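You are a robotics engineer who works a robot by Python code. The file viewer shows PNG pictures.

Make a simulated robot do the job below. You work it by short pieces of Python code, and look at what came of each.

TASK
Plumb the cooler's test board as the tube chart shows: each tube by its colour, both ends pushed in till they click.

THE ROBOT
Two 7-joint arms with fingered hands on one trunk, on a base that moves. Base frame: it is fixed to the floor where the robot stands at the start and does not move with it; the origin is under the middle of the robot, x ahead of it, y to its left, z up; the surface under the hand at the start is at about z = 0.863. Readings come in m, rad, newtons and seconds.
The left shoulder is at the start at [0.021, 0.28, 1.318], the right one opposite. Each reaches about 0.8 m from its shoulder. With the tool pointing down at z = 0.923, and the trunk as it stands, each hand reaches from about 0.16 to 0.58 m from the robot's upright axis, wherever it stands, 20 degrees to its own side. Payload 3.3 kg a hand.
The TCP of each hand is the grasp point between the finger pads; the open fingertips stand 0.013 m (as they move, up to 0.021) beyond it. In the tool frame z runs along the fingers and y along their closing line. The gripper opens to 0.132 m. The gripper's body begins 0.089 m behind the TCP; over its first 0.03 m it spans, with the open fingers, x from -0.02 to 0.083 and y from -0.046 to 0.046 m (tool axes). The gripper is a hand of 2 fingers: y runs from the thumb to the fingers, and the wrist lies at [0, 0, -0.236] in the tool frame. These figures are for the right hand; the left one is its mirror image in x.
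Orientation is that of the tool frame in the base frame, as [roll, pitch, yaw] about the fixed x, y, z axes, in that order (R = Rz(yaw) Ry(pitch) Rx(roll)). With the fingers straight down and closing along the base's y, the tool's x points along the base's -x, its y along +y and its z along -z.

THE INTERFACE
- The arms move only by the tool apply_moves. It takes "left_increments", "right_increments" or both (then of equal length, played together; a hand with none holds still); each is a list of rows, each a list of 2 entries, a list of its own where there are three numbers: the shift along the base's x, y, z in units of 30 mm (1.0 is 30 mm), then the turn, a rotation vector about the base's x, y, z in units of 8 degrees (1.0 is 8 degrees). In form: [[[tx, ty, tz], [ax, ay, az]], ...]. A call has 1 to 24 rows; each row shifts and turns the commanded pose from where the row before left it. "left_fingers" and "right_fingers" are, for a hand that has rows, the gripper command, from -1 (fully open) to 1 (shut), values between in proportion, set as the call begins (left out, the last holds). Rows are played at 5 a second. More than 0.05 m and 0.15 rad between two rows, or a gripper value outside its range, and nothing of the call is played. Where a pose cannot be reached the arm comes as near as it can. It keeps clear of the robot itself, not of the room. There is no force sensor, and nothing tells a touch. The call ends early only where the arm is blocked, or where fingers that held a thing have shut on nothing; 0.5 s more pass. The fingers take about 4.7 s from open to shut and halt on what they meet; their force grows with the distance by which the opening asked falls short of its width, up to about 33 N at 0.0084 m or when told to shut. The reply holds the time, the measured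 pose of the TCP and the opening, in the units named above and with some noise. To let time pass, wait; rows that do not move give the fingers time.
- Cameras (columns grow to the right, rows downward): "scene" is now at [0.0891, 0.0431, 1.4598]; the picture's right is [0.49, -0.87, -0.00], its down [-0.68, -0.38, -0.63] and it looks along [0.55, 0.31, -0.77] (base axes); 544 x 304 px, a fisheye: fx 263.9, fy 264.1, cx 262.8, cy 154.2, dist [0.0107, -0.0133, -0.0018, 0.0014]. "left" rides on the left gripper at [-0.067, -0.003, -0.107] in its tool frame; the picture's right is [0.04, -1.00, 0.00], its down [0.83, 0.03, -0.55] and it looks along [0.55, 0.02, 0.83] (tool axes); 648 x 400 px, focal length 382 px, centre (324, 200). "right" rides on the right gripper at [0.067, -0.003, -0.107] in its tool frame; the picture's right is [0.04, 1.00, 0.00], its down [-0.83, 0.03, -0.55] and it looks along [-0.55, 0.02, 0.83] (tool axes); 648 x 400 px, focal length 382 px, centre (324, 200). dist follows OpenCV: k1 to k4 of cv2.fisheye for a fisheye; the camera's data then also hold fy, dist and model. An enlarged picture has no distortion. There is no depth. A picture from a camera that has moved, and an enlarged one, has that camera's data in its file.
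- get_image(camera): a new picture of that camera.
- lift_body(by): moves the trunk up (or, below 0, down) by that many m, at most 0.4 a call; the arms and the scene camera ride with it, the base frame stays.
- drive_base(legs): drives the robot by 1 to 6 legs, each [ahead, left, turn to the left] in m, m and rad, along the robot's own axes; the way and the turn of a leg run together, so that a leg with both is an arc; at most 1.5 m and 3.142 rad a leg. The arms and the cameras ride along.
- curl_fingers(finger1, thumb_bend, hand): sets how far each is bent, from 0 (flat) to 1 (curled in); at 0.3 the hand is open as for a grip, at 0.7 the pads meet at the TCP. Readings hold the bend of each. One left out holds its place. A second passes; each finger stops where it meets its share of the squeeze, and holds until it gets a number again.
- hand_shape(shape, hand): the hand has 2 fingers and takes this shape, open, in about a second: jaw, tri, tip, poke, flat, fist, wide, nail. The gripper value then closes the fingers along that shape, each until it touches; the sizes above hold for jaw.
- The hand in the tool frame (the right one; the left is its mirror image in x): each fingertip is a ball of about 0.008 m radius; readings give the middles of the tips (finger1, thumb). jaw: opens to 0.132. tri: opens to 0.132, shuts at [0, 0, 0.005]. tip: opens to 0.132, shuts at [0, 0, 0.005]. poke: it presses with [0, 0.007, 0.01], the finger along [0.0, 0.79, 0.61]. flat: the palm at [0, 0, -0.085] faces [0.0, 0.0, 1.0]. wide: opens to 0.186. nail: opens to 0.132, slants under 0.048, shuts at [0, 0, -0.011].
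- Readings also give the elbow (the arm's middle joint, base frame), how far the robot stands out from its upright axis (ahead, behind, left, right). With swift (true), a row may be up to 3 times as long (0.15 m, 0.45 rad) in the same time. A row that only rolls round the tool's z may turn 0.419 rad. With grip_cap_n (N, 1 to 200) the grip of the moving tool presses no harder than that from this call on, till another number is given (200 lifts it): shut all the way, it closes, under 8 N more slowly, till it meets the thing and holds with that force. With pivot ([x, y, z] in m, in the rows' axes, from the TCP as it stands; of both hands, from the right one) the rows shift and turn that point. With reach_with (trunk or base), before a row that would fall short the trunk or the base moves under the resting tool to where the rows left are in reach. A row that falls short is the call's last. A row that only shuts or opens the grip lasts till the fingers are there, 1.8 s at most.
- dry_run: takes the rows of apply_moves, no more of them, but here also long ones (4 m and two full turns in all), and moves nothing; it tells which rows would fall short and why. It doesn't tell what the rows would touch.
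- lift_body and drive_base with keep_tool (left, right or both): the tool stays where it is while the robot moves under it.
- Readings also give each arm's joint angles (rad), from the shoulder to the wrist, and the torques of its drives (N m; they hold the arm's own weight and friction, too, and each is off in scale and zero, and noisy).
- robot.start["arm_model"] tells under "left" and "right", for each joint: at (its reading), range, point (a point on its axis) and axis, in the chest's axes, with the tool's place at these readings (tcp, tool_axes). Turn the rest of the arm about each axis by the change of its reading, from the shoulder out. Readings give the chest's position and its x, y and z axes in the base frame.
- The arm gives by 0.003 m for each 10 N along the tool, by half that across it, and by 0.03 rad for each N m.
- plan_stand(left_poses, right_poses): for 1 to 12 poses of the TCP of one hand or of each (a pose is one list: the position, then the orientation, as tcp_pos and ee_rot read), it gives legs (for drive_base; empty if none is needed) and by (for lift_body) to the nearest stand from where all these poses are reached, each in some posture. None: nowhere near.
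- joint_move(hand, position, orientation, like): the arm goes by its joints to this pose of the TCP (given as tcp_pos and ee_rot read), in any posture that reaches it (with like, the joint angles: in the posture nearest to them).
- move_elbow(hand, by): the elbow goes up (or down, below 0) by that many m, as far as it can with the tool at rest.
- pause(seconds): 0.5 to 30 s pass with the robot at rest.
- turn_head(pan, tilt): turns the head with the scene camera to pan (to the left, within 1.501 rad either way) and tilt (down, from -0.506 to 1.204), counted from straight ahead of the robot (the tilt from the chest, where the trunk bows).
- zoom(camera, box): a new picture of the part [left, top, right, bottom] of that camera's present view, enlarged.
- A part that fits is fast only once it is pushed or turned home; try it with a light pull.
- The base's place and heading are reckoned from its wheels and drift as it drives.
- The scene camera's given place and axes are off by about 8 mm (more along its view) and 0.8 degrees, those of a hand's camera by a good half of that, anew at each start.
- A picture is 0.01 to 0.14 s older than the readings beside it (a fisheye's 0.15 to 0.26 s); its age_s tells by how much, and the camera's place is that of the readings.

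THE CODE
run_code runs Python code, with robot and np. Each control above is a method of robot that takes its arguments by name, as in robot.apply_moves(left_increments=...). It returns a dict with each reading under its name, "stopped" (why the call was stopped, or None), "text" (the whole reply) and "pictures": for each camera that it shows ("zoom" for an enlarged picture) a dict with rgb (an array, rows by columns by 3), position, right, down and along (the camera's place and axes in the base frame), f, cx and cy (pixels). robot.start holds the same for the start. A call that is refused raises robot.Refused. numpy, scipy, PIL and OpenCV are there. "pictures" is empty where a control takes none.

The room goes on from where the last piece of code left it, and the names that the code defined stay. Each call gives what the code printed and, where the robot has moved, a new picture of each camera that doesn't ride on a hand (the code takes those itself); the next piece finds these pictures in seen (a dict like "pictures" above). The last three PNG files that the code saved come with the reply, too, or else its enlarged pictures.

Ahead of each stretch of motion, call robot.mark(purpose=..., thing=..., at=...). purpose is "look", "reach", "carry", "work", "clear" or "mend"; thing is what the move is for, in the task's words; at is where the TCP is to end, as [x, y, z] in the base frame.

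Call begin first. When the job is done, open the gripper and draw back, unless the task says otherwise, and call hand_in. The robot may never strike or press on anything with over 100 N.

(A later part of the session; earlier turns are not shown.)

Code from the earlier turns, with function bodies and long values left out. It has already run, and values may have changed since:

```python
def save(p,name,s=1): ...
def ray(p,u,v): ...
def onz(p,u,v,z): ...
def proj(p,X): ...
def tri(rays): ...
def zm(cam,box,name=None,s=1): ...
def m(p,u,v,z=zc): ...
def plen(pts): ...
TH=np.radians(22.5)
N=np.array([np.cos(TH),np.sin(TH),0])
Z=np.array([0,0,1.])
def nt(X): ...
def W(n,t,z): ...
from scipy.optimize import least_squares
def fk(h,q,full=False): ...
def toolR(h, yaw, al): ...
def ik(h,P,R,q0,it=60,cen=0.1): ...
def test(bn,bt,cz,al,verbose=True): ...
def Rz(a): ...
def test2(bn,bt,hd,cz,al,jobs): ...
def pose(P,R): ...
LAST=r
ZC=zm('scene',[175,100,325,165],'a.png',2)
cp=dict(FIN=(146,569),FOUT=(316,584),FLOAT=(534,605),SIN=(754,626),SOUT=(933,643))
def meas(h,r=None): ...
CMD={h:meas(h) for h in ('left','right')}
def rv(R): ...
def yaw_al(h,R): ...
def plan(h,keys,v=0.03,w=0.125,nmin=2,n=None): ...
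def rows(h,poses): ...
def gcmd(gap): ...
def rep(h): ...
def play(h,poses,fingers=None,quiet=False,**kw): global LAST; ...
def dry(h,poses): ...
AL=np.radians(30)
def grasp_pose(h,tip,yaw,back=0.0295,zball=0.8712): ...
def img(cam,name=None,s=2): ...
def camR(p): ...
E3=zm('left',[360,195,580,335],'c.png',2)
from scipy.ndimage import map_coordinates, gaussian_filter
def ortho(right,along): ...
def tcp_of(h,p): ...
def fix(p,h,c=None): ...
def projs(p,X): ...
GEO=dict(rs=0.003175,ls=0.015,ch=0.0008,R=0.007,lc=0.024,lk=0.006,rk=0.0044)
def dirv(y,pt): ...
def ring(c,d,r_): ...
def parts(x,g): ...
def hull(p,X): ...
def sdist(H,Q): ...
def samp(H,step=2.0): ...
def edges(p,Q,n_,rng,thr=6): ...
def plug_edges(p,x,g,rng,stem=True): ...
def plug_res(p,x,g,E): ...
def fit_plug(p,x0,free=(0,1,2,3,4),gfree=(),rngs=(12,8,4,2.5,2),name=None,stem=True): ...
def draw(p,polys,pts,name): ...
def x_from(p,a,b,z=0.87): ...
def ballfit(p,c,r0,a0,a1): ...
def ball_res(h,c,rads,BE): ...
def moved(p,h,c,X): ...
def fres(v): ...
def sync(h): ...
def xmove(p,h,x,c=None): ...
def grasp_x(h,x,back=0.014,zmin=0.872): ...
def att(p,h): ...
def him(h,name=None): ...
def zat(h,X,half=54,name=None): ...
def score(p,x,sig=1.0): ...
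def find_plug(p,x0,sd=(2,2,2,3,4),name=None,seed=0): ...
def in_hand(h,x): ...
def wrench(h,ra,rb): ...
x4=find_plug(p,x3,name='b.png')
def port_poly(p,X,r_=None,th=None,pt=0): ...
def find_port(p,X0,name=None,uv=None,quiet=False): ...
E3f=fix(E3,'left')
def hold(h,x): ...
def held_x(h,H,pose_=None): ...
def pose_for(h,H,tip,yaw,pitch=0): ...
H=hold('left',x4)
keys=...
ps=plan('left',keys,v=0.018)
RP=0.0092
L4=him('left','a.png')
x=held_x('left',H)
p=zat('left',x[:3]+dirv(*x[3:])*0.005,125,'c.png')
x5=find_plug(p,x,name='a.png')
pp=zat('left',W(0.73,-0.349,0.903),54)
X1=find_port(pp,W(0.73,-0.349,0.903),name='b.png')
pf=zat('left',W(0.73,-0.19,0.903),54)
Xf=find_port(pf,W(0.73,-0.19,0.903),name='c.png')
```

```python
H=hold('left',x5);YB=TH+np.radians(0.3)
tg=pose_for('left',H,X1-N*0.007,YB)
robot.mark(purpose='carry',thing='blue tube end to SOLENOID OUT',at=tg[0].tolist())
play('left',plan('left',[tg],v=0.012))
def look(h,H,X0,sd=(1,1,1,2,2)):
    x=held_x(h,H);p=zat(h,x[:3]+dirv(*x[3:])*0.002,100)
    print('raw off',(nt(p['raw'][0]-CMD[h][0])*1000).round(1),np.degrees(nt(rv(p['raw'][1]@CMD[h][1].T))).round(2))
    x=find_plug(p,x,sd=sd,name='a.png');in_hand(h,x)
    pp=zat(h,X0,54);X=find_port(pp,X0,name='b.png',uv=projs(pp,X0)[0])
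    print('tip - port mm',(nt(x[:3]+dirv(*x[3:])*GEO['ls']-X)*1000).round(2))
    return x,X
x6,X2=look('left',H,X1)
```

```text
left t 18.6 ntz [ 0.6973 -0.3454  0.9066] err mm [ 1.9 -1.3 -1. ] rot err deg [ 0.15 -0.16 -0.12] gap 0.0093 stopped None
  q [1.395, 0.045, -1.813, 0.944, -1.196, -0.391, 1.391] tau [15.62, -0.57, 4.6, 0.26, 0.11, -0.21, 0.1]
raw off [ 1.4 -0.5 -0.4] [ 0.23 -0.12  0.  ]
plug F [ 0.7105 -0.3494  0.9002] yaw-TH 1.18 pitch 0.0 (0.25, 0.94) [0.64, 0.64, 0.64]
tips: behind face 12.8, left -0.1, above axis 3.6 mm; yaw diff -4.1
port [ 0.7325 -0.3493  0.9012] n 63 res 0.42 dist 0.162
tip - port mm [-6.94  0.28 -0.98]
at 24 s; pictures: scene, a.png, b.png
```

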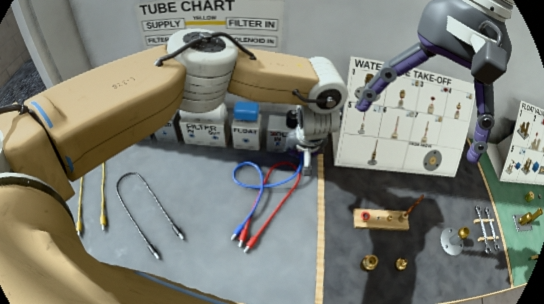

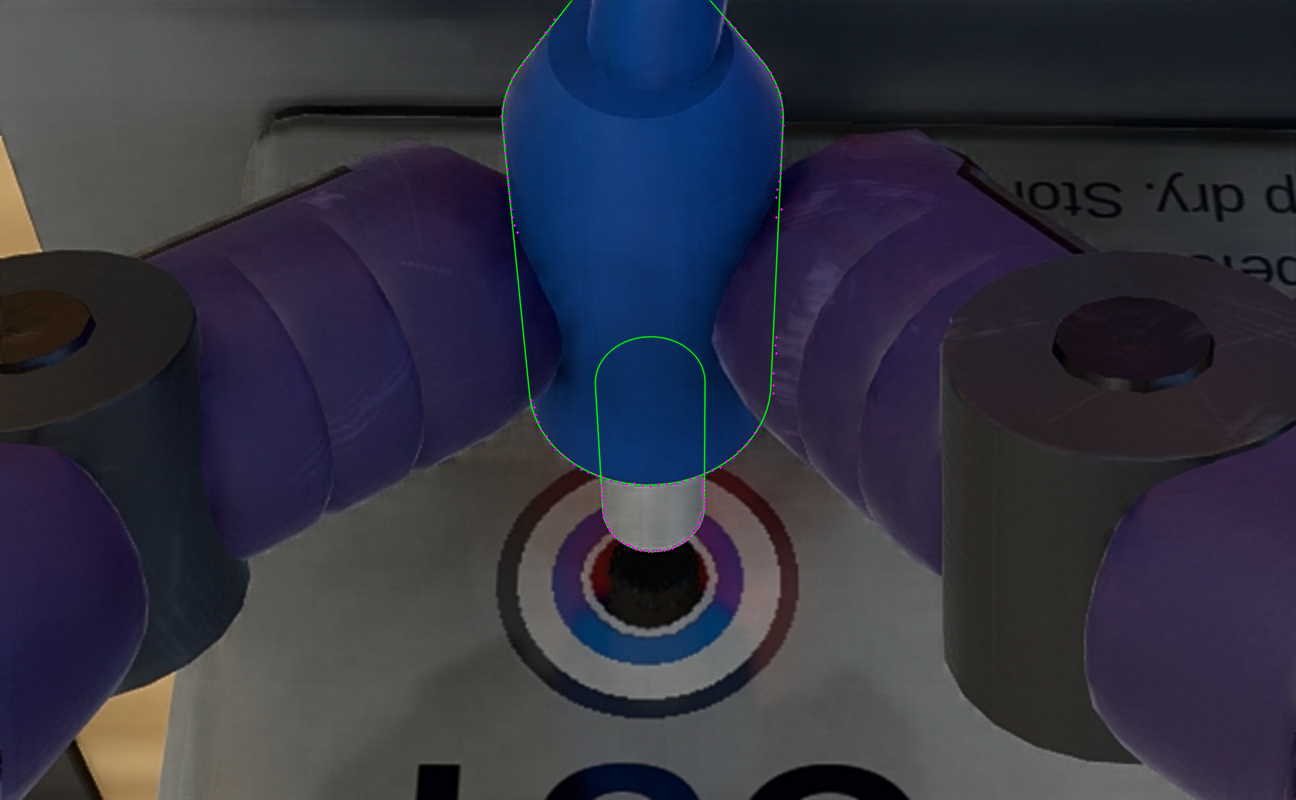

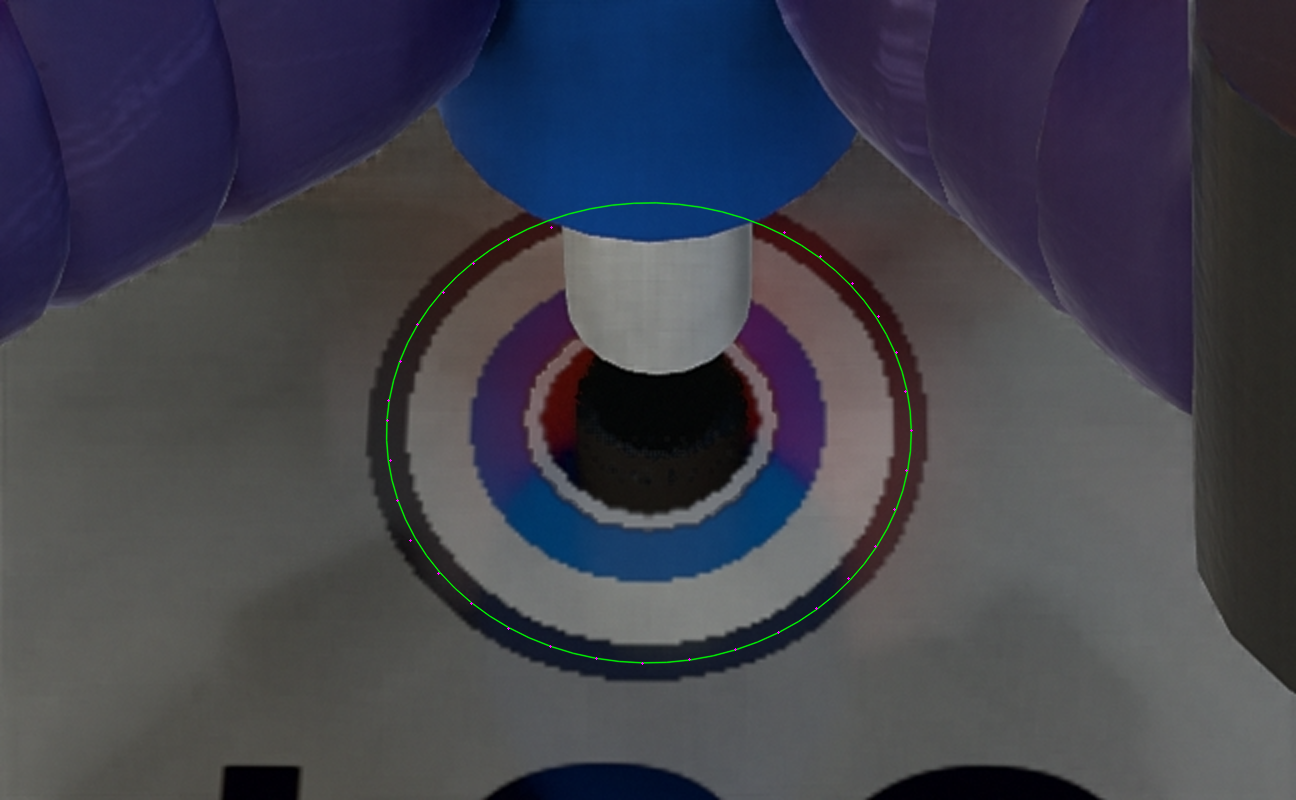

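```python
H=hold('left',x6);RD=LAST
Xa=X2+Z*0.0002
k1=pose_for('left',H,Xa-N*0.003,YB);k2=pose_for('left',H,Xa+N*0.006,YB)
robot.mark(purpose='work',thing='push blue tube end into SOLENOID OUT',at=k2[0].tolist())
play('left',plan('left',[k1,k2],v=0.003))
print('force',wrench('left',RD,LAST))
x7,X3=look('left',H,X2)
```

```text
left t 25.3 ntz [ 0.6973 -0.3454  0.9068] err mm [-11.1  -1.4  -2. ] rot err deg [ 0.26 -0.16  0.92] gap 0.0 stopped stopped in row 1 (left hand): the held thing left the tool; the commanded pose is now the measured one
  q [1.395, 0.045, -1.812, 0.942, -1.197, -0.389, 1.391] tau [15.2, -1.12, 4.1, 0.28, 0.1, -0.13, 0.02]
t: 25.3
left_tcp_pos: [0.7764, -0.0523, 0.9068]
left_ee_rot: [-3.137, -0.39, 0.483]
left_finger_gap: 0.0
left_shape: jaw
left_bend: [0.68, 0.7]
left_fingertips: [[0.0, 0.0104, 0.0063], [0.0004, -0.0052, 0.0046]]
left_joint angles: [1.395, 0.045, -1.812, 0.942, -1.197, -0.389, 1.391]
left_joint torques: [15.2, -1.12, 4.1, 0.28, 0.1, -0.13, 0.02]
left_elbow: [0.5541, 0.0418, 1.2577]
right_tcp_pos: [0.5924, -0.2433, 1.2685]
right_ee_rot: [-3.139, -0.001, 3.138]
right_finger_gap: 0.1319
right_shape: jaw
right_bend: [0.3, 0.3]
right_fingertips: [[-0.0003, 0.0742, 0.0053], [0.0006, -0.0743, 0.0054]]
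right_joint angles: [2.615, -0.222, -2.112, 1.333, -1.009, 1.157, 1.609]
right_joint torques: [9.71, 6.47, 1.9, -4.68, 0.03, 0.02, 0.01]
right_elbow: [0.4196, -0.4171, 1.55]
left joints allow a turn about the tool's z of: [4.887, -4.538]
trunk travel left (down, up): [-0.599, 0.162]
robot x, y, heading: [0.246, -0.2229, -0.004]
stands out: [0.553, 0.291, 0.34, 0.342]
chest position: [0.251, -0.2239, 1.3172]
chest axes: [[1.0, -0.0017, -0.0089], [0.0017, 1.0, -0.0006], [0.0089, 0.0006, 1.0]]
head pan, tilt: [0.51, 0.881]
stopped in row 1 (left hand): the held thing left the tool; the commanded pose is now the measured one
force [-0.1  0.   1.2]
raw off [-11.7  -0.7  -1.6] [ 0.23 -0.11  0.94]
plug F [ 0.7241 -0.3502  0.8999] yaw-TH 1.77 pitch -2.19 (0.74, 0.65) [0.11, 0.11, 0.11]
tips: behind face 13.4, left 4.2, above axis 3.4 mm; yaw diff -2.6
port [ 0.7358 -0.3477  0.8981] n 26 res 6.48 dist 0.1559
tip - port mm [ 3.33 -2.06  1.19]
at 25 s; pictures: scene, a.png, b.png
```

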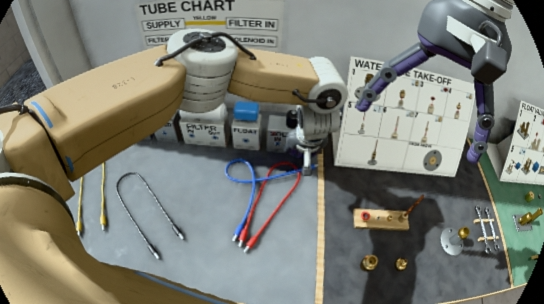

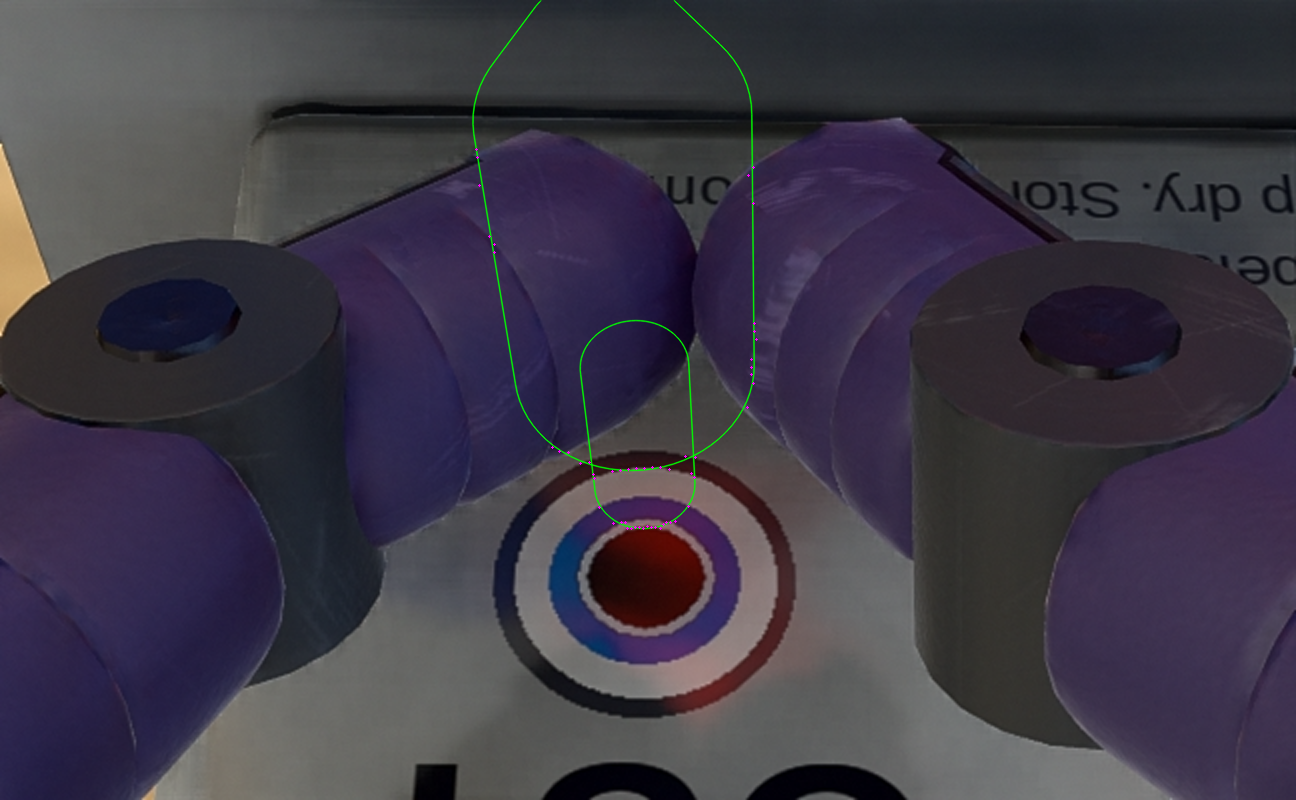

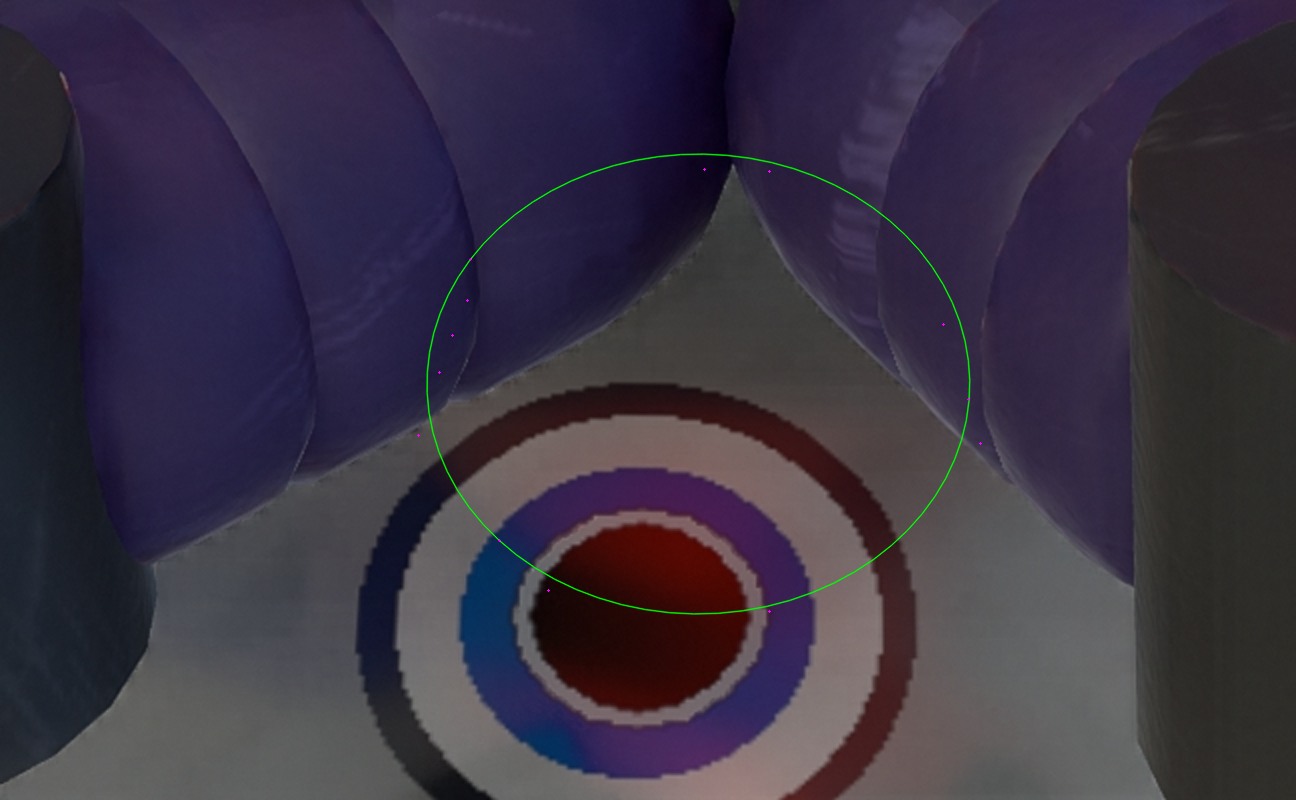

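```python
pr=img('left','a.png');Pm,Rm=meas('left');Pc,Rc=tcp_of('left',pr)
CMD['left']=((Pm+Pc)/2,tg[1]);print(nt(CMD['left'][0]))
SZ=zm('scene',[215,140,335,260],'b.png',2)
SZ2=zm('scene',[280,135,335,190],'c.png',2)
```

```text
[ 0.697  -0.3451  0.907 ]
at 25 s; pictures: a.png, b.png, c.png
```

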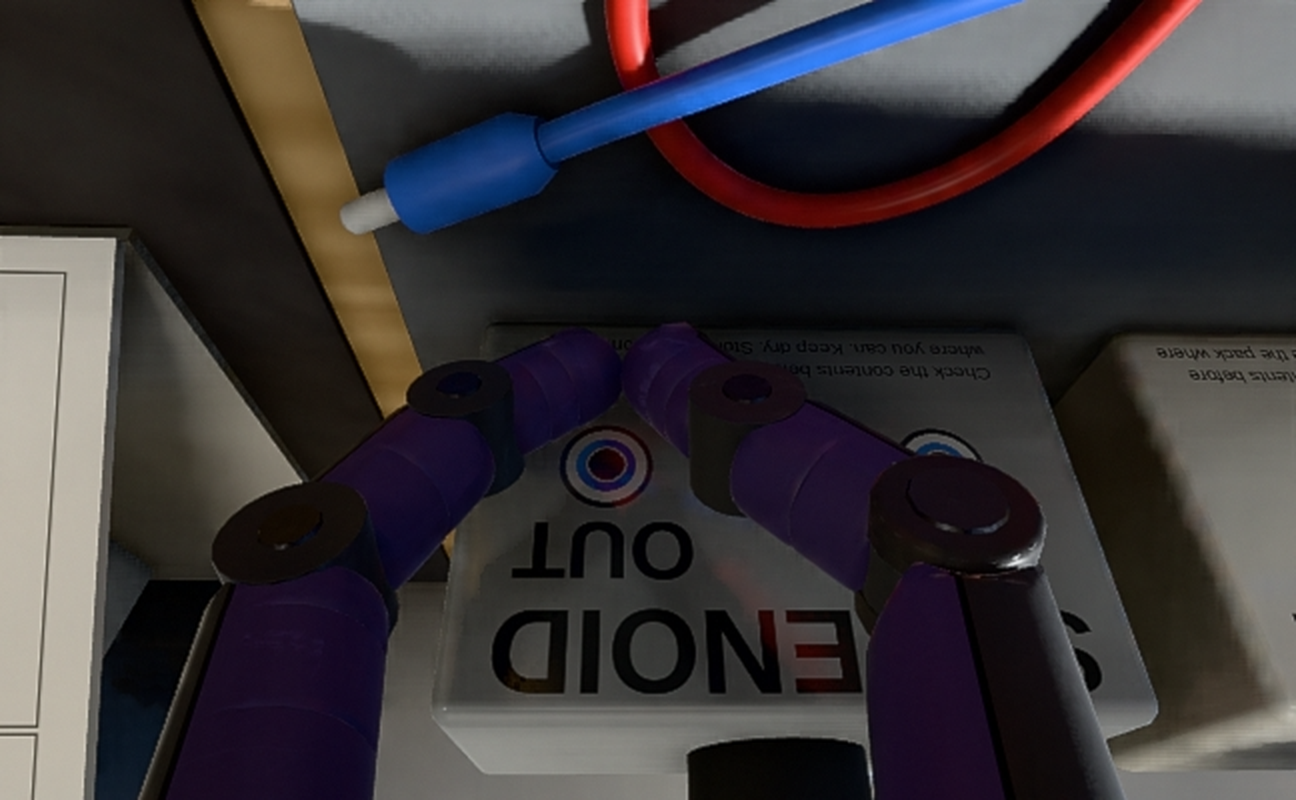

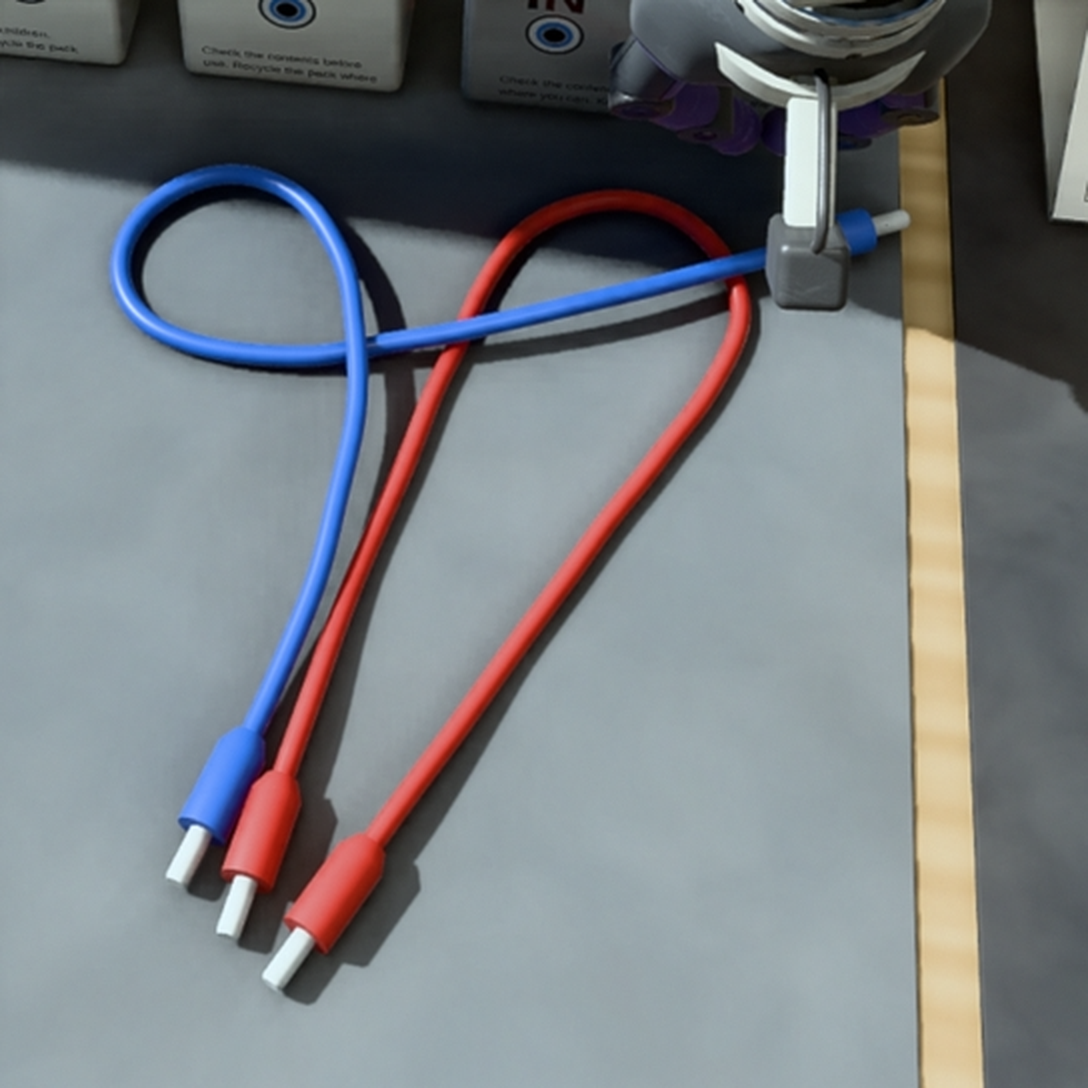

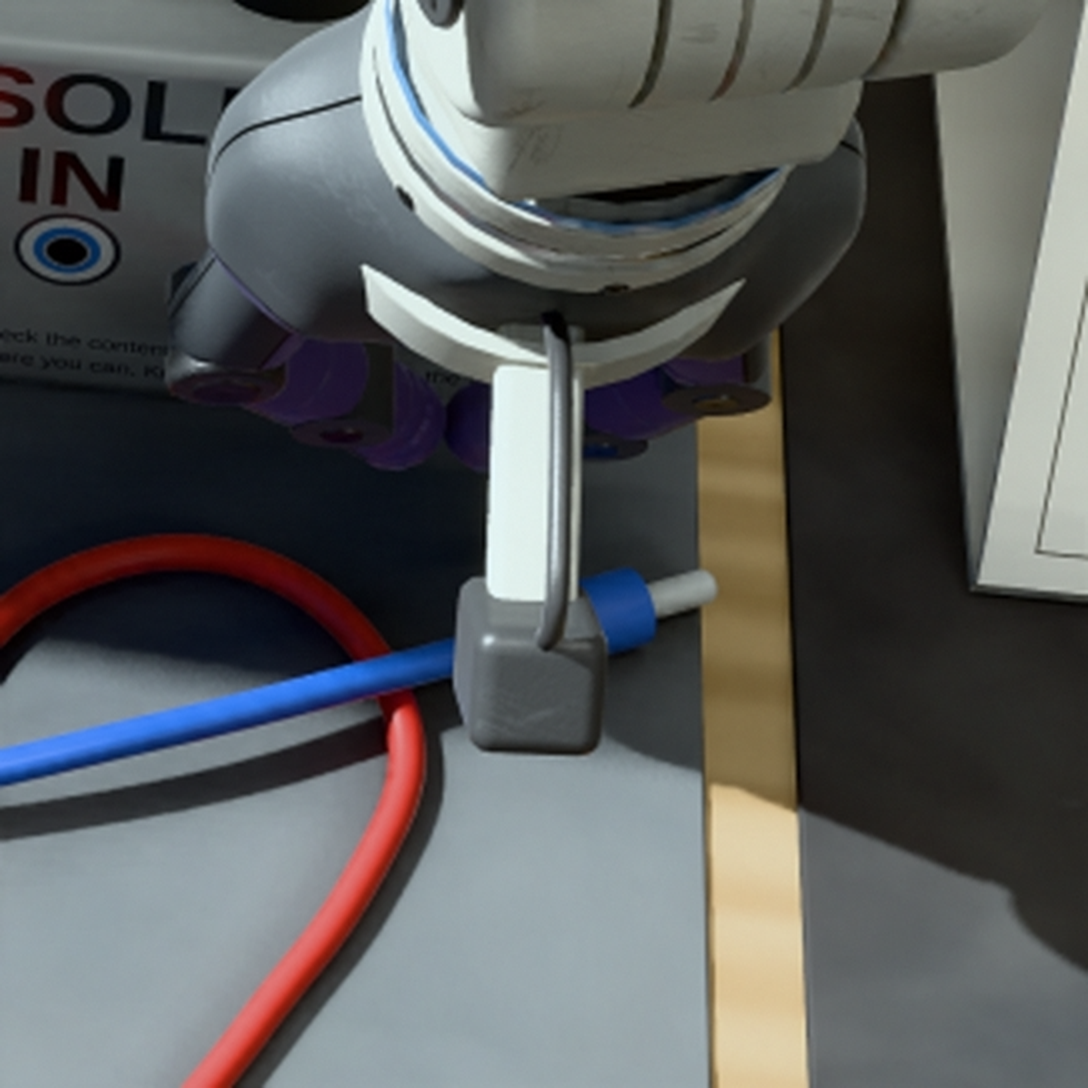

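```python
L5=him('left');x0=x_from(L5,(350,218),(545,143),z=0.874)
p=zat('left',x0[:3]-dirv(*x0[3:])*0.008,80);xb=find_plug(p,x0,sd=(2,2,2,4,4),name='a.png')
pp=zat('left',X2,54);Xs=find_port(pp,X2)
for nme,q,z in [('box corner',(485,325),0.863),('box bottom',(1020,335),0.863),('poster',(125,232),0.863),('red apex',(820,210),0.866),('red x',(650,110),0.866)]:print(nme,nt(m(L5,*q,z=z)))
o,d=ray(L5,400,357);print('box top',nt(o+d*(nt(Xs)[0]-o@N)/(d@N)))
for k,a,b in [('B1',(177,875),(254,731)),('R1',(228,932),(284,773)),('R2',(273,982),(376,838)),('B2',(907,217),(800,245))]:
    x_=x_from(SZ,a,b);print(k,nt(x_[:3]),np.degrees(x_[3]-TH))
for al in (10,15,20):
    AL=np.radians(al);G,RG=grasp_x('left',xb);tg=(W(0.718,-0.35,0.9),toolR('left',TH+0.08,AL))
    dry('left',plan('left',[(G,RG),tg],v=0.03))
```

```text
plug F [ 0.6897 -0.3867  0.8699] yaw-TH -61.95 pitch -2.68 (0.25, 0.91) [0.87, 0.87, 0.87]
port [ 0.7422 -0.3403  0.9118] n 22 res 3.88 dist 0.1645
box corner [ 0.7347 -0.38    0.863 ]
box bottom [ 0.7327 -0.251   0.863 ]
poster [ 0.708  -0.4496  0.863 ]
red apex [ 0.693 -0.31   0.866]
red x [ 0.6724 -0.344   0.866 ]
box top [ 0.7422 -0.3128  0.9482]
B1 [ 0.4671 -0.2084  0.87  ] -197.9671899220997
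R1 [ 0.4544 -0.2227  0.87  ] -189.93372341302978
R2 [ 0.4416 -0.2412  0.87  ] 152.18765653558617
B2 [ 0.693  -0.3917  0.87  ] -66.0982832185318
21 every row is in reach
left fingertips at the last pose, as now bent (base frame): [[0.803, -0.058, 0.894], [0.796, -0.044, 0.895]]
21 every row is in reach
left fingertips at the last pose, as now bent (base frame): [[0.803, -0.057, 0.895], [0.796, -0.044, 0.896]]
21 every row is in reach
left fingertips at the last pose, as now bent (base frame): [[0.804, -0.057, 0.895], [0.797, -0.044, 0.896]]
at 25 s; pictures: scene, a.png
```

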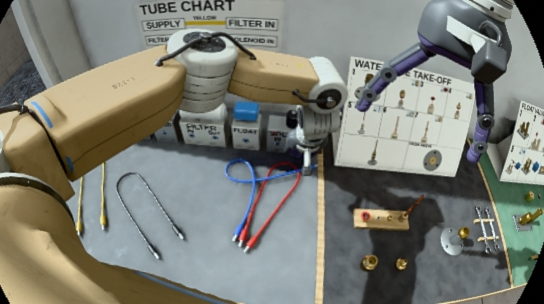

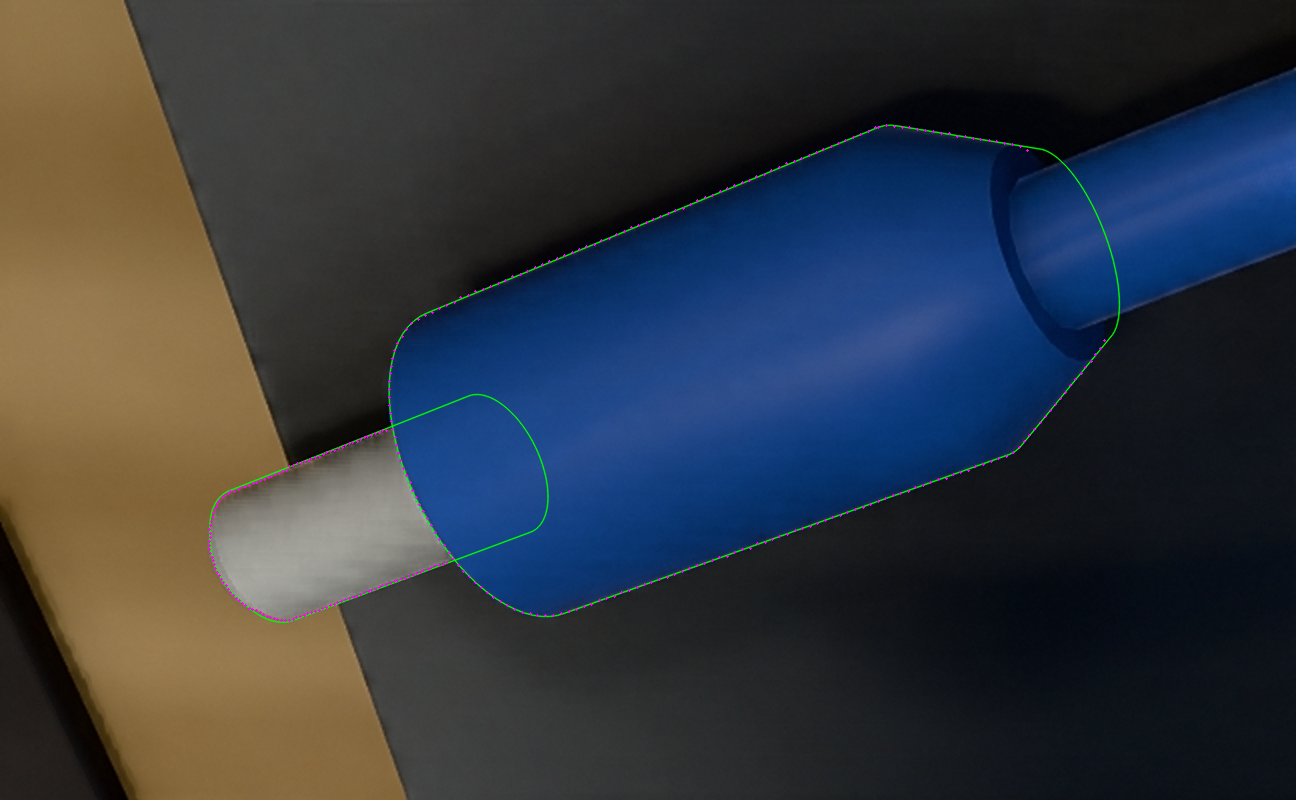

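```python
AL=np.radians(15)
Rh=toolR('left',TH-np.radians(45),AL);Bh=W(0.668,-0.370,0.902)
Ph=Bh-Rh@np.array([0,0,-0.011])
robot.mark(purpose='mend',thing='blue tube, dropped end',at=(Ph+W(0.015,-0.004,-0.03)).tolist())
LAST=robot.hand_shape(shape='nail',hand='left');print(LAST['left_fingertips'],LAST['left_finger_gap'],LAST['stopped'])
play('left',plan('left',[(W(0.675,-0.355,0.907),toolR('left',TH-np.radians(14),np.radians(19))),(Ph,Rh)],n=19),fingers=gcmd(0.028))
print(LAST['left_fingertips'],LAST['left_bend'])
L6=him('left','a.png');print('raw off',nt(L6['raw'][0]-CMD['left'][0])*1000,np.degrees(nt(rv(L6['raw'][1]@CMD['left'][1].T))))
SZ3=zm('scene',[270,125,340,195],'b.png',2)
E6=zm('left',[215,130,435,270],'c.png',2)
```

```text
[[0.0001, 0.0716, 0.0057], [-0.0007, -0.0699, 0.0067]] 0.1234 None
left t 30.6 ntz [ 0.6706 -0.373   0.8926] err mm [ 0.6 -1.   1.2] rot err deg [-0.11  0.01 -0.21] gap 0.0267 stopped None
  q [1.433, 0.154, -1.93, 1.058, -0.942, -0.082, 0.545] tau [15.27, -1.04, 4.67, -0.25, 0.39, 0.1, -0.02]
[[-0.0003, 0.0218, -0.011], [-0.0002, -0.0223, -0.0103]] [0.67, 0.51]
raw off [ 1.1291 -0.6117  0.36  ] [-0.126  -0.0533 -0.0744]
at 31 s; pictures: scene, a.png, b.png, c.png
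```

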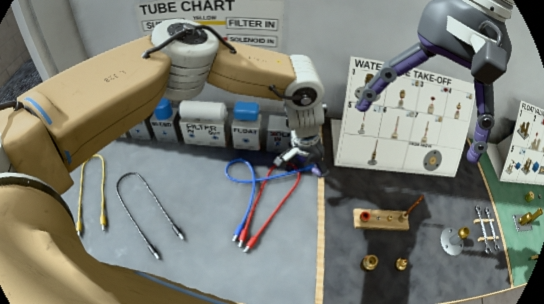

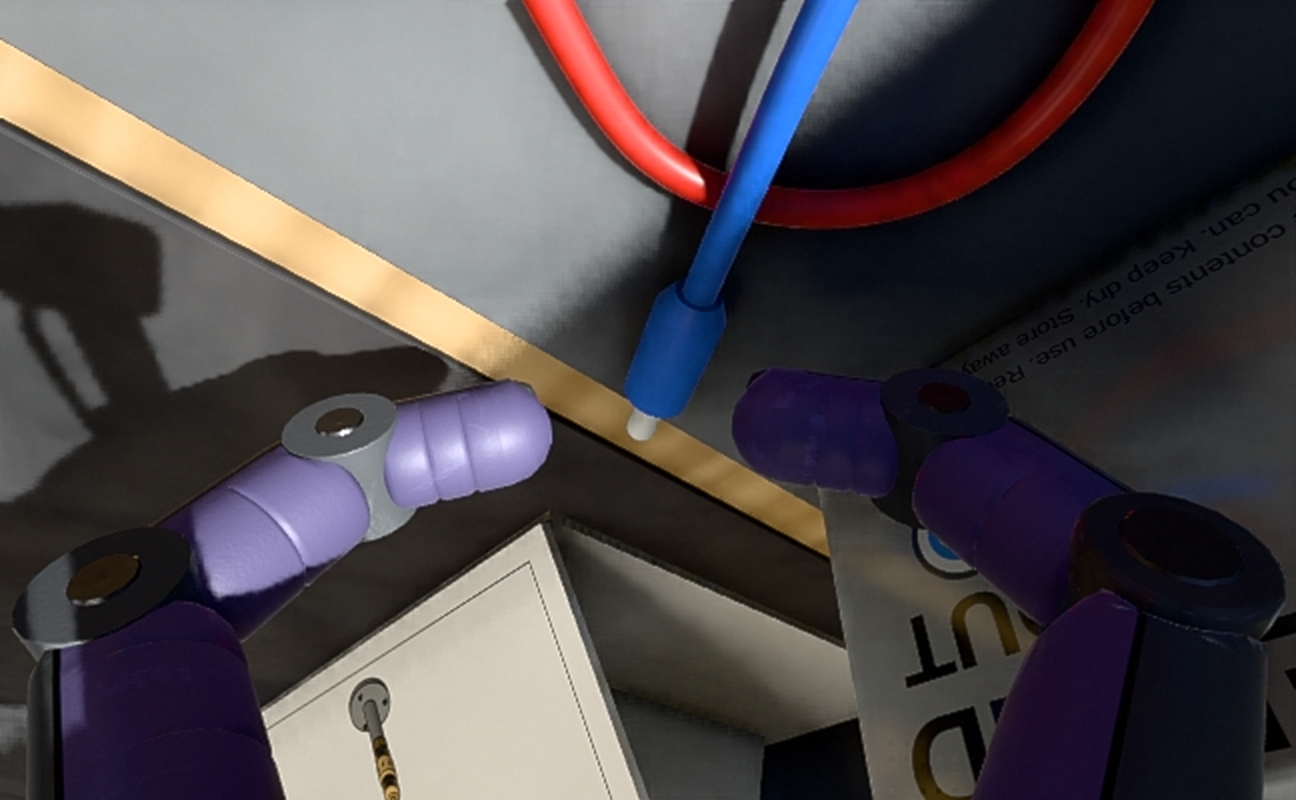

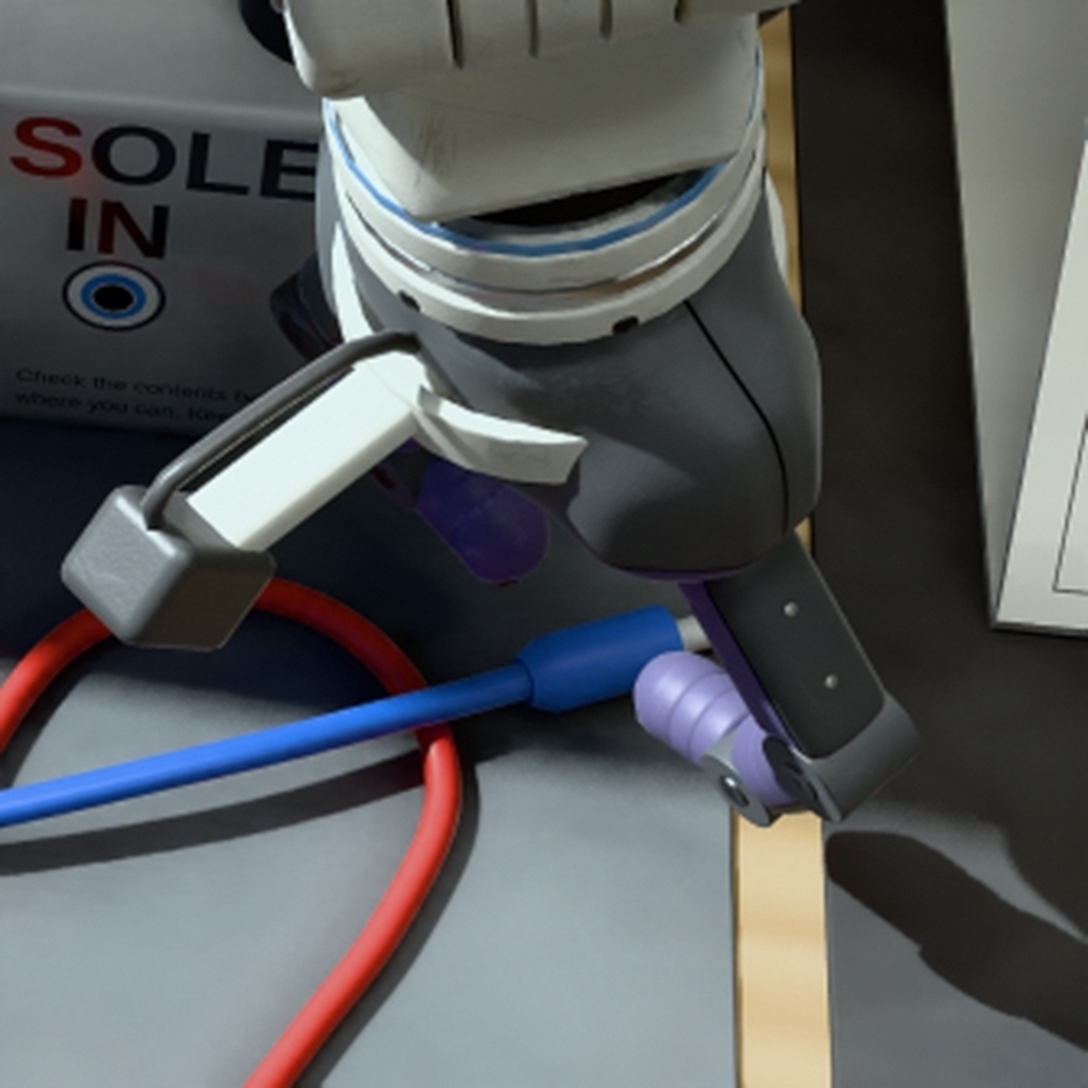

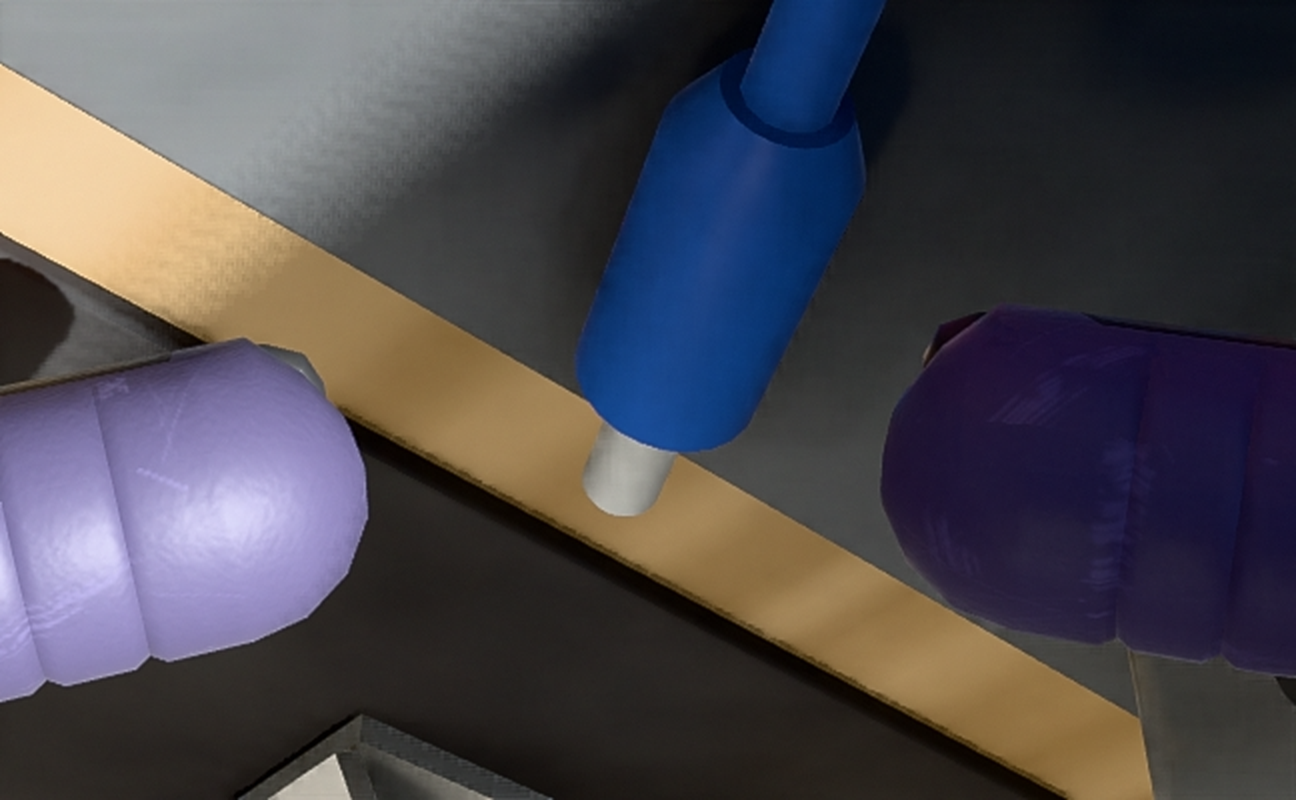

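```python
def on_toolx(p,u,v,xt):
    P,R=p['tcp'];o,d=ray(p,u/2,v/2);o=R.T@(o-P);d=R.T@d;return o+d*(xt-o[0])/d[0]
for xt in (-0.010,-0.013):
    for nme,q in [('thumb knuckle out',(1284,590)),('thumb kn c',(1178,552)),('thumb dj',(945,402)),('dj out',(1008,410)),('finger kn out',(14,612))]:print(xt,nme,on_toolx(L6,*q,xt))
E6a=att(E6,'left')
for q in [(935,335),(315,365),(882,480),(367,500)]:print(on_toolx(E6a,*q,0))
xb=find_plug(E6a,xb,name='a.png')
print('face',nt(m(L6,1296,155,z=0.863)),nt(m(L6,930,362,z=0.863)))
def knuckle(P,R,w=0.068):
    return max(((P+R@np.array([x_,s_*w,z_]))@N) for x_ in(-.012,.012) for s_ in (-1,1) for z_ in (-0.033,-0.04))
print('now',knuckle(*CMD['left']))
B=xb[:3]-0.014*dirv(*xb[3:])
for ps_ in (-35,-40,-45,-50,-62):
    R=toolR('left',TH+np.radians(ps_),AL);print(ps_,knuckle(B-R@np.array([0,0,-0.0107]),R))
```

```text
-0.01 thumb knuckle out [-0.01   -0.0649 -0.0539]
-0.01 thumb kn c [-0.01   -0.0577 -0.0486]
-0.01 thumb dj [-0.01   -0.0426 -0.0201]
-0.01 dj out [-0.01   -0.0501 -0.0223]
-0.01 finger kn out [-0.01    0.0628 -0.0537]
-0.013 thumb knuckle out [-0.013  -0.0619 -0.0566]
-0.013 thumb kn c [-0.013  -0.0551 -0.0515]
-0.013 thumb dj [-0.013  -0.0407 -0.0244]
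-0.013 dj out [-0.013  -0.0479 -0.0265]
-0.013 finger kn out [-0.013   0.0593 -0.0564]
[ 0.     -0.019   0.0033]
[0.     0.0177 0.0019]
[ 0.     -0.0147 -0.0111]
[ 0.      0.013  -0.0117]
plug F [ 0.6894 -0.3878  0.8692] yaw-TH -61.89 pitch -3.3 (0.25, 1.0) [0.82, 0.82, 0.82]
face [ 0.7317 -0.2792  0.863 ] [ 0.7306 -0.3468  0.863 ]
now 0.7202531341017631
-35 0.7266008393599521
-40 0.7309981423715392
-45 0.7350288615391373
-50 0.738662320656066
-62 0.7456031315994853
at 31 s; pictures: a.png
```

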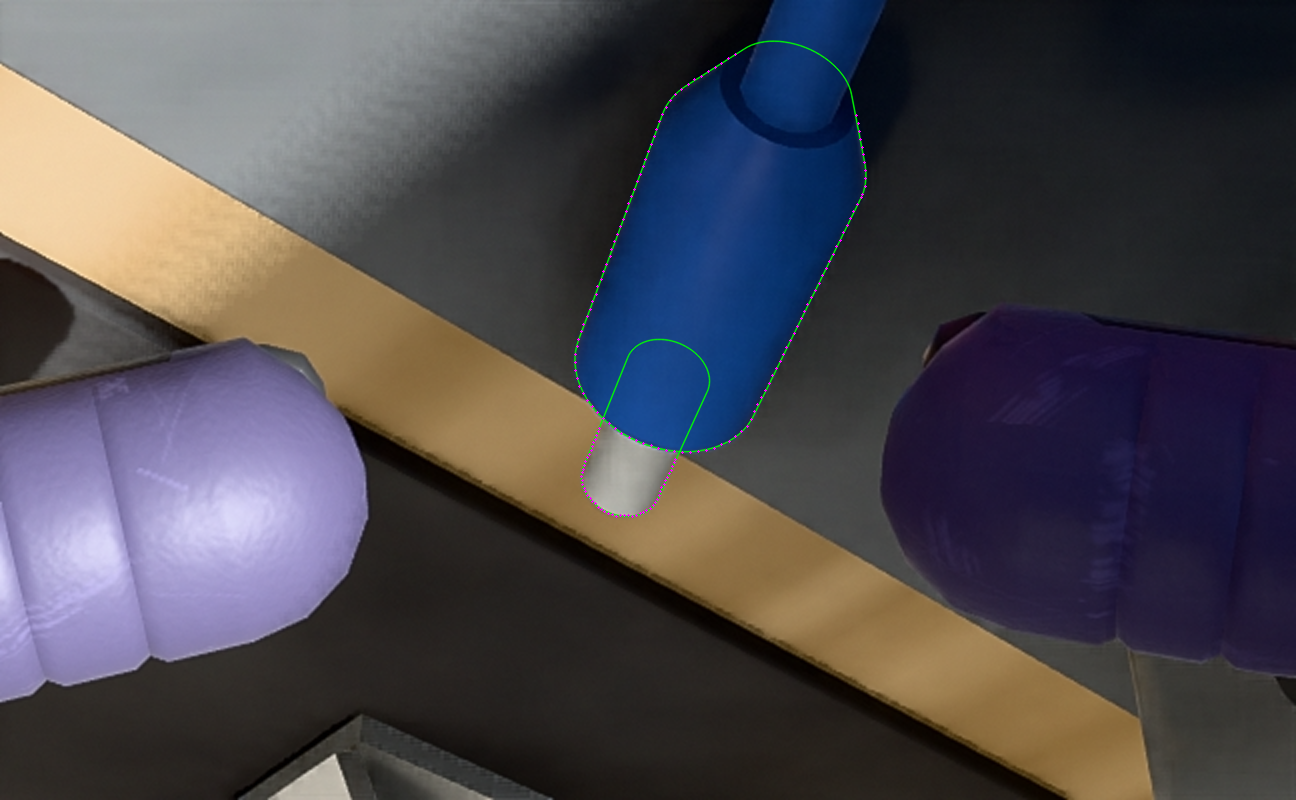

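```python
TIPZ=np.array([0,-0.0003,-0.0107])
def tips_at(h,B,yaw,al=None):
    R=toolR(h,yaw,AL if al is None else al);return np.array(B)-R@TIPZ,R
d=dirv(xb[3],0);l=np.cross(Z,d);B=xb[:3]-0.0145*d;B[2]=0.8697
ks=[tips_at('left',B-l*0.002+Z*0.014,TH-np.radians(46)),tips_at('left',B-l*0.005,TH-np.radians(49))]
robot.mark(purpose='mend',thing='blue tube, dropped end',at=ks[-1][0].tolist())
RD=LAST
play('left',plan('left',ks,v=0.008));print('force',wrench('left',RD,LAST),LAST['left_fingertips'])
p=zat('left',B,100);x=find_plug(p,xb,name='a.png');in_hand('left',x)
him('left','b.png');
```

```text
left t 32.6 ntz [ 0.6802 -0.3822  0.8618] err mm [ 0.5 -2.5  2.4] rot err deg [-0.05 -0.31 -0.09] gap 0.027 stopped None
  q [1.363, 0.065, -1.991, 0.834, -0.859, 0.014, 0.398] tau [13.57, -1.28, 3.61, -0.28, 0.08, 0.25, 0.0]
force [ 0.1 -0.1  3.8] [[-0.0003, 0.0218, -0.011], [0.0, -0.0232, -0.0115]]
plug F [ 0.6898 -0.3866  0.8677] yaw-TH -61.87 pitch -3.17 (0.25, 1.0) [0.86, 0.86, 0.86]
tips: behind face 14.2, left -5.6, above axis 1.7 mm; yaw diff -12.9
at 33 s; pictures: scene, a.png, b.png
```

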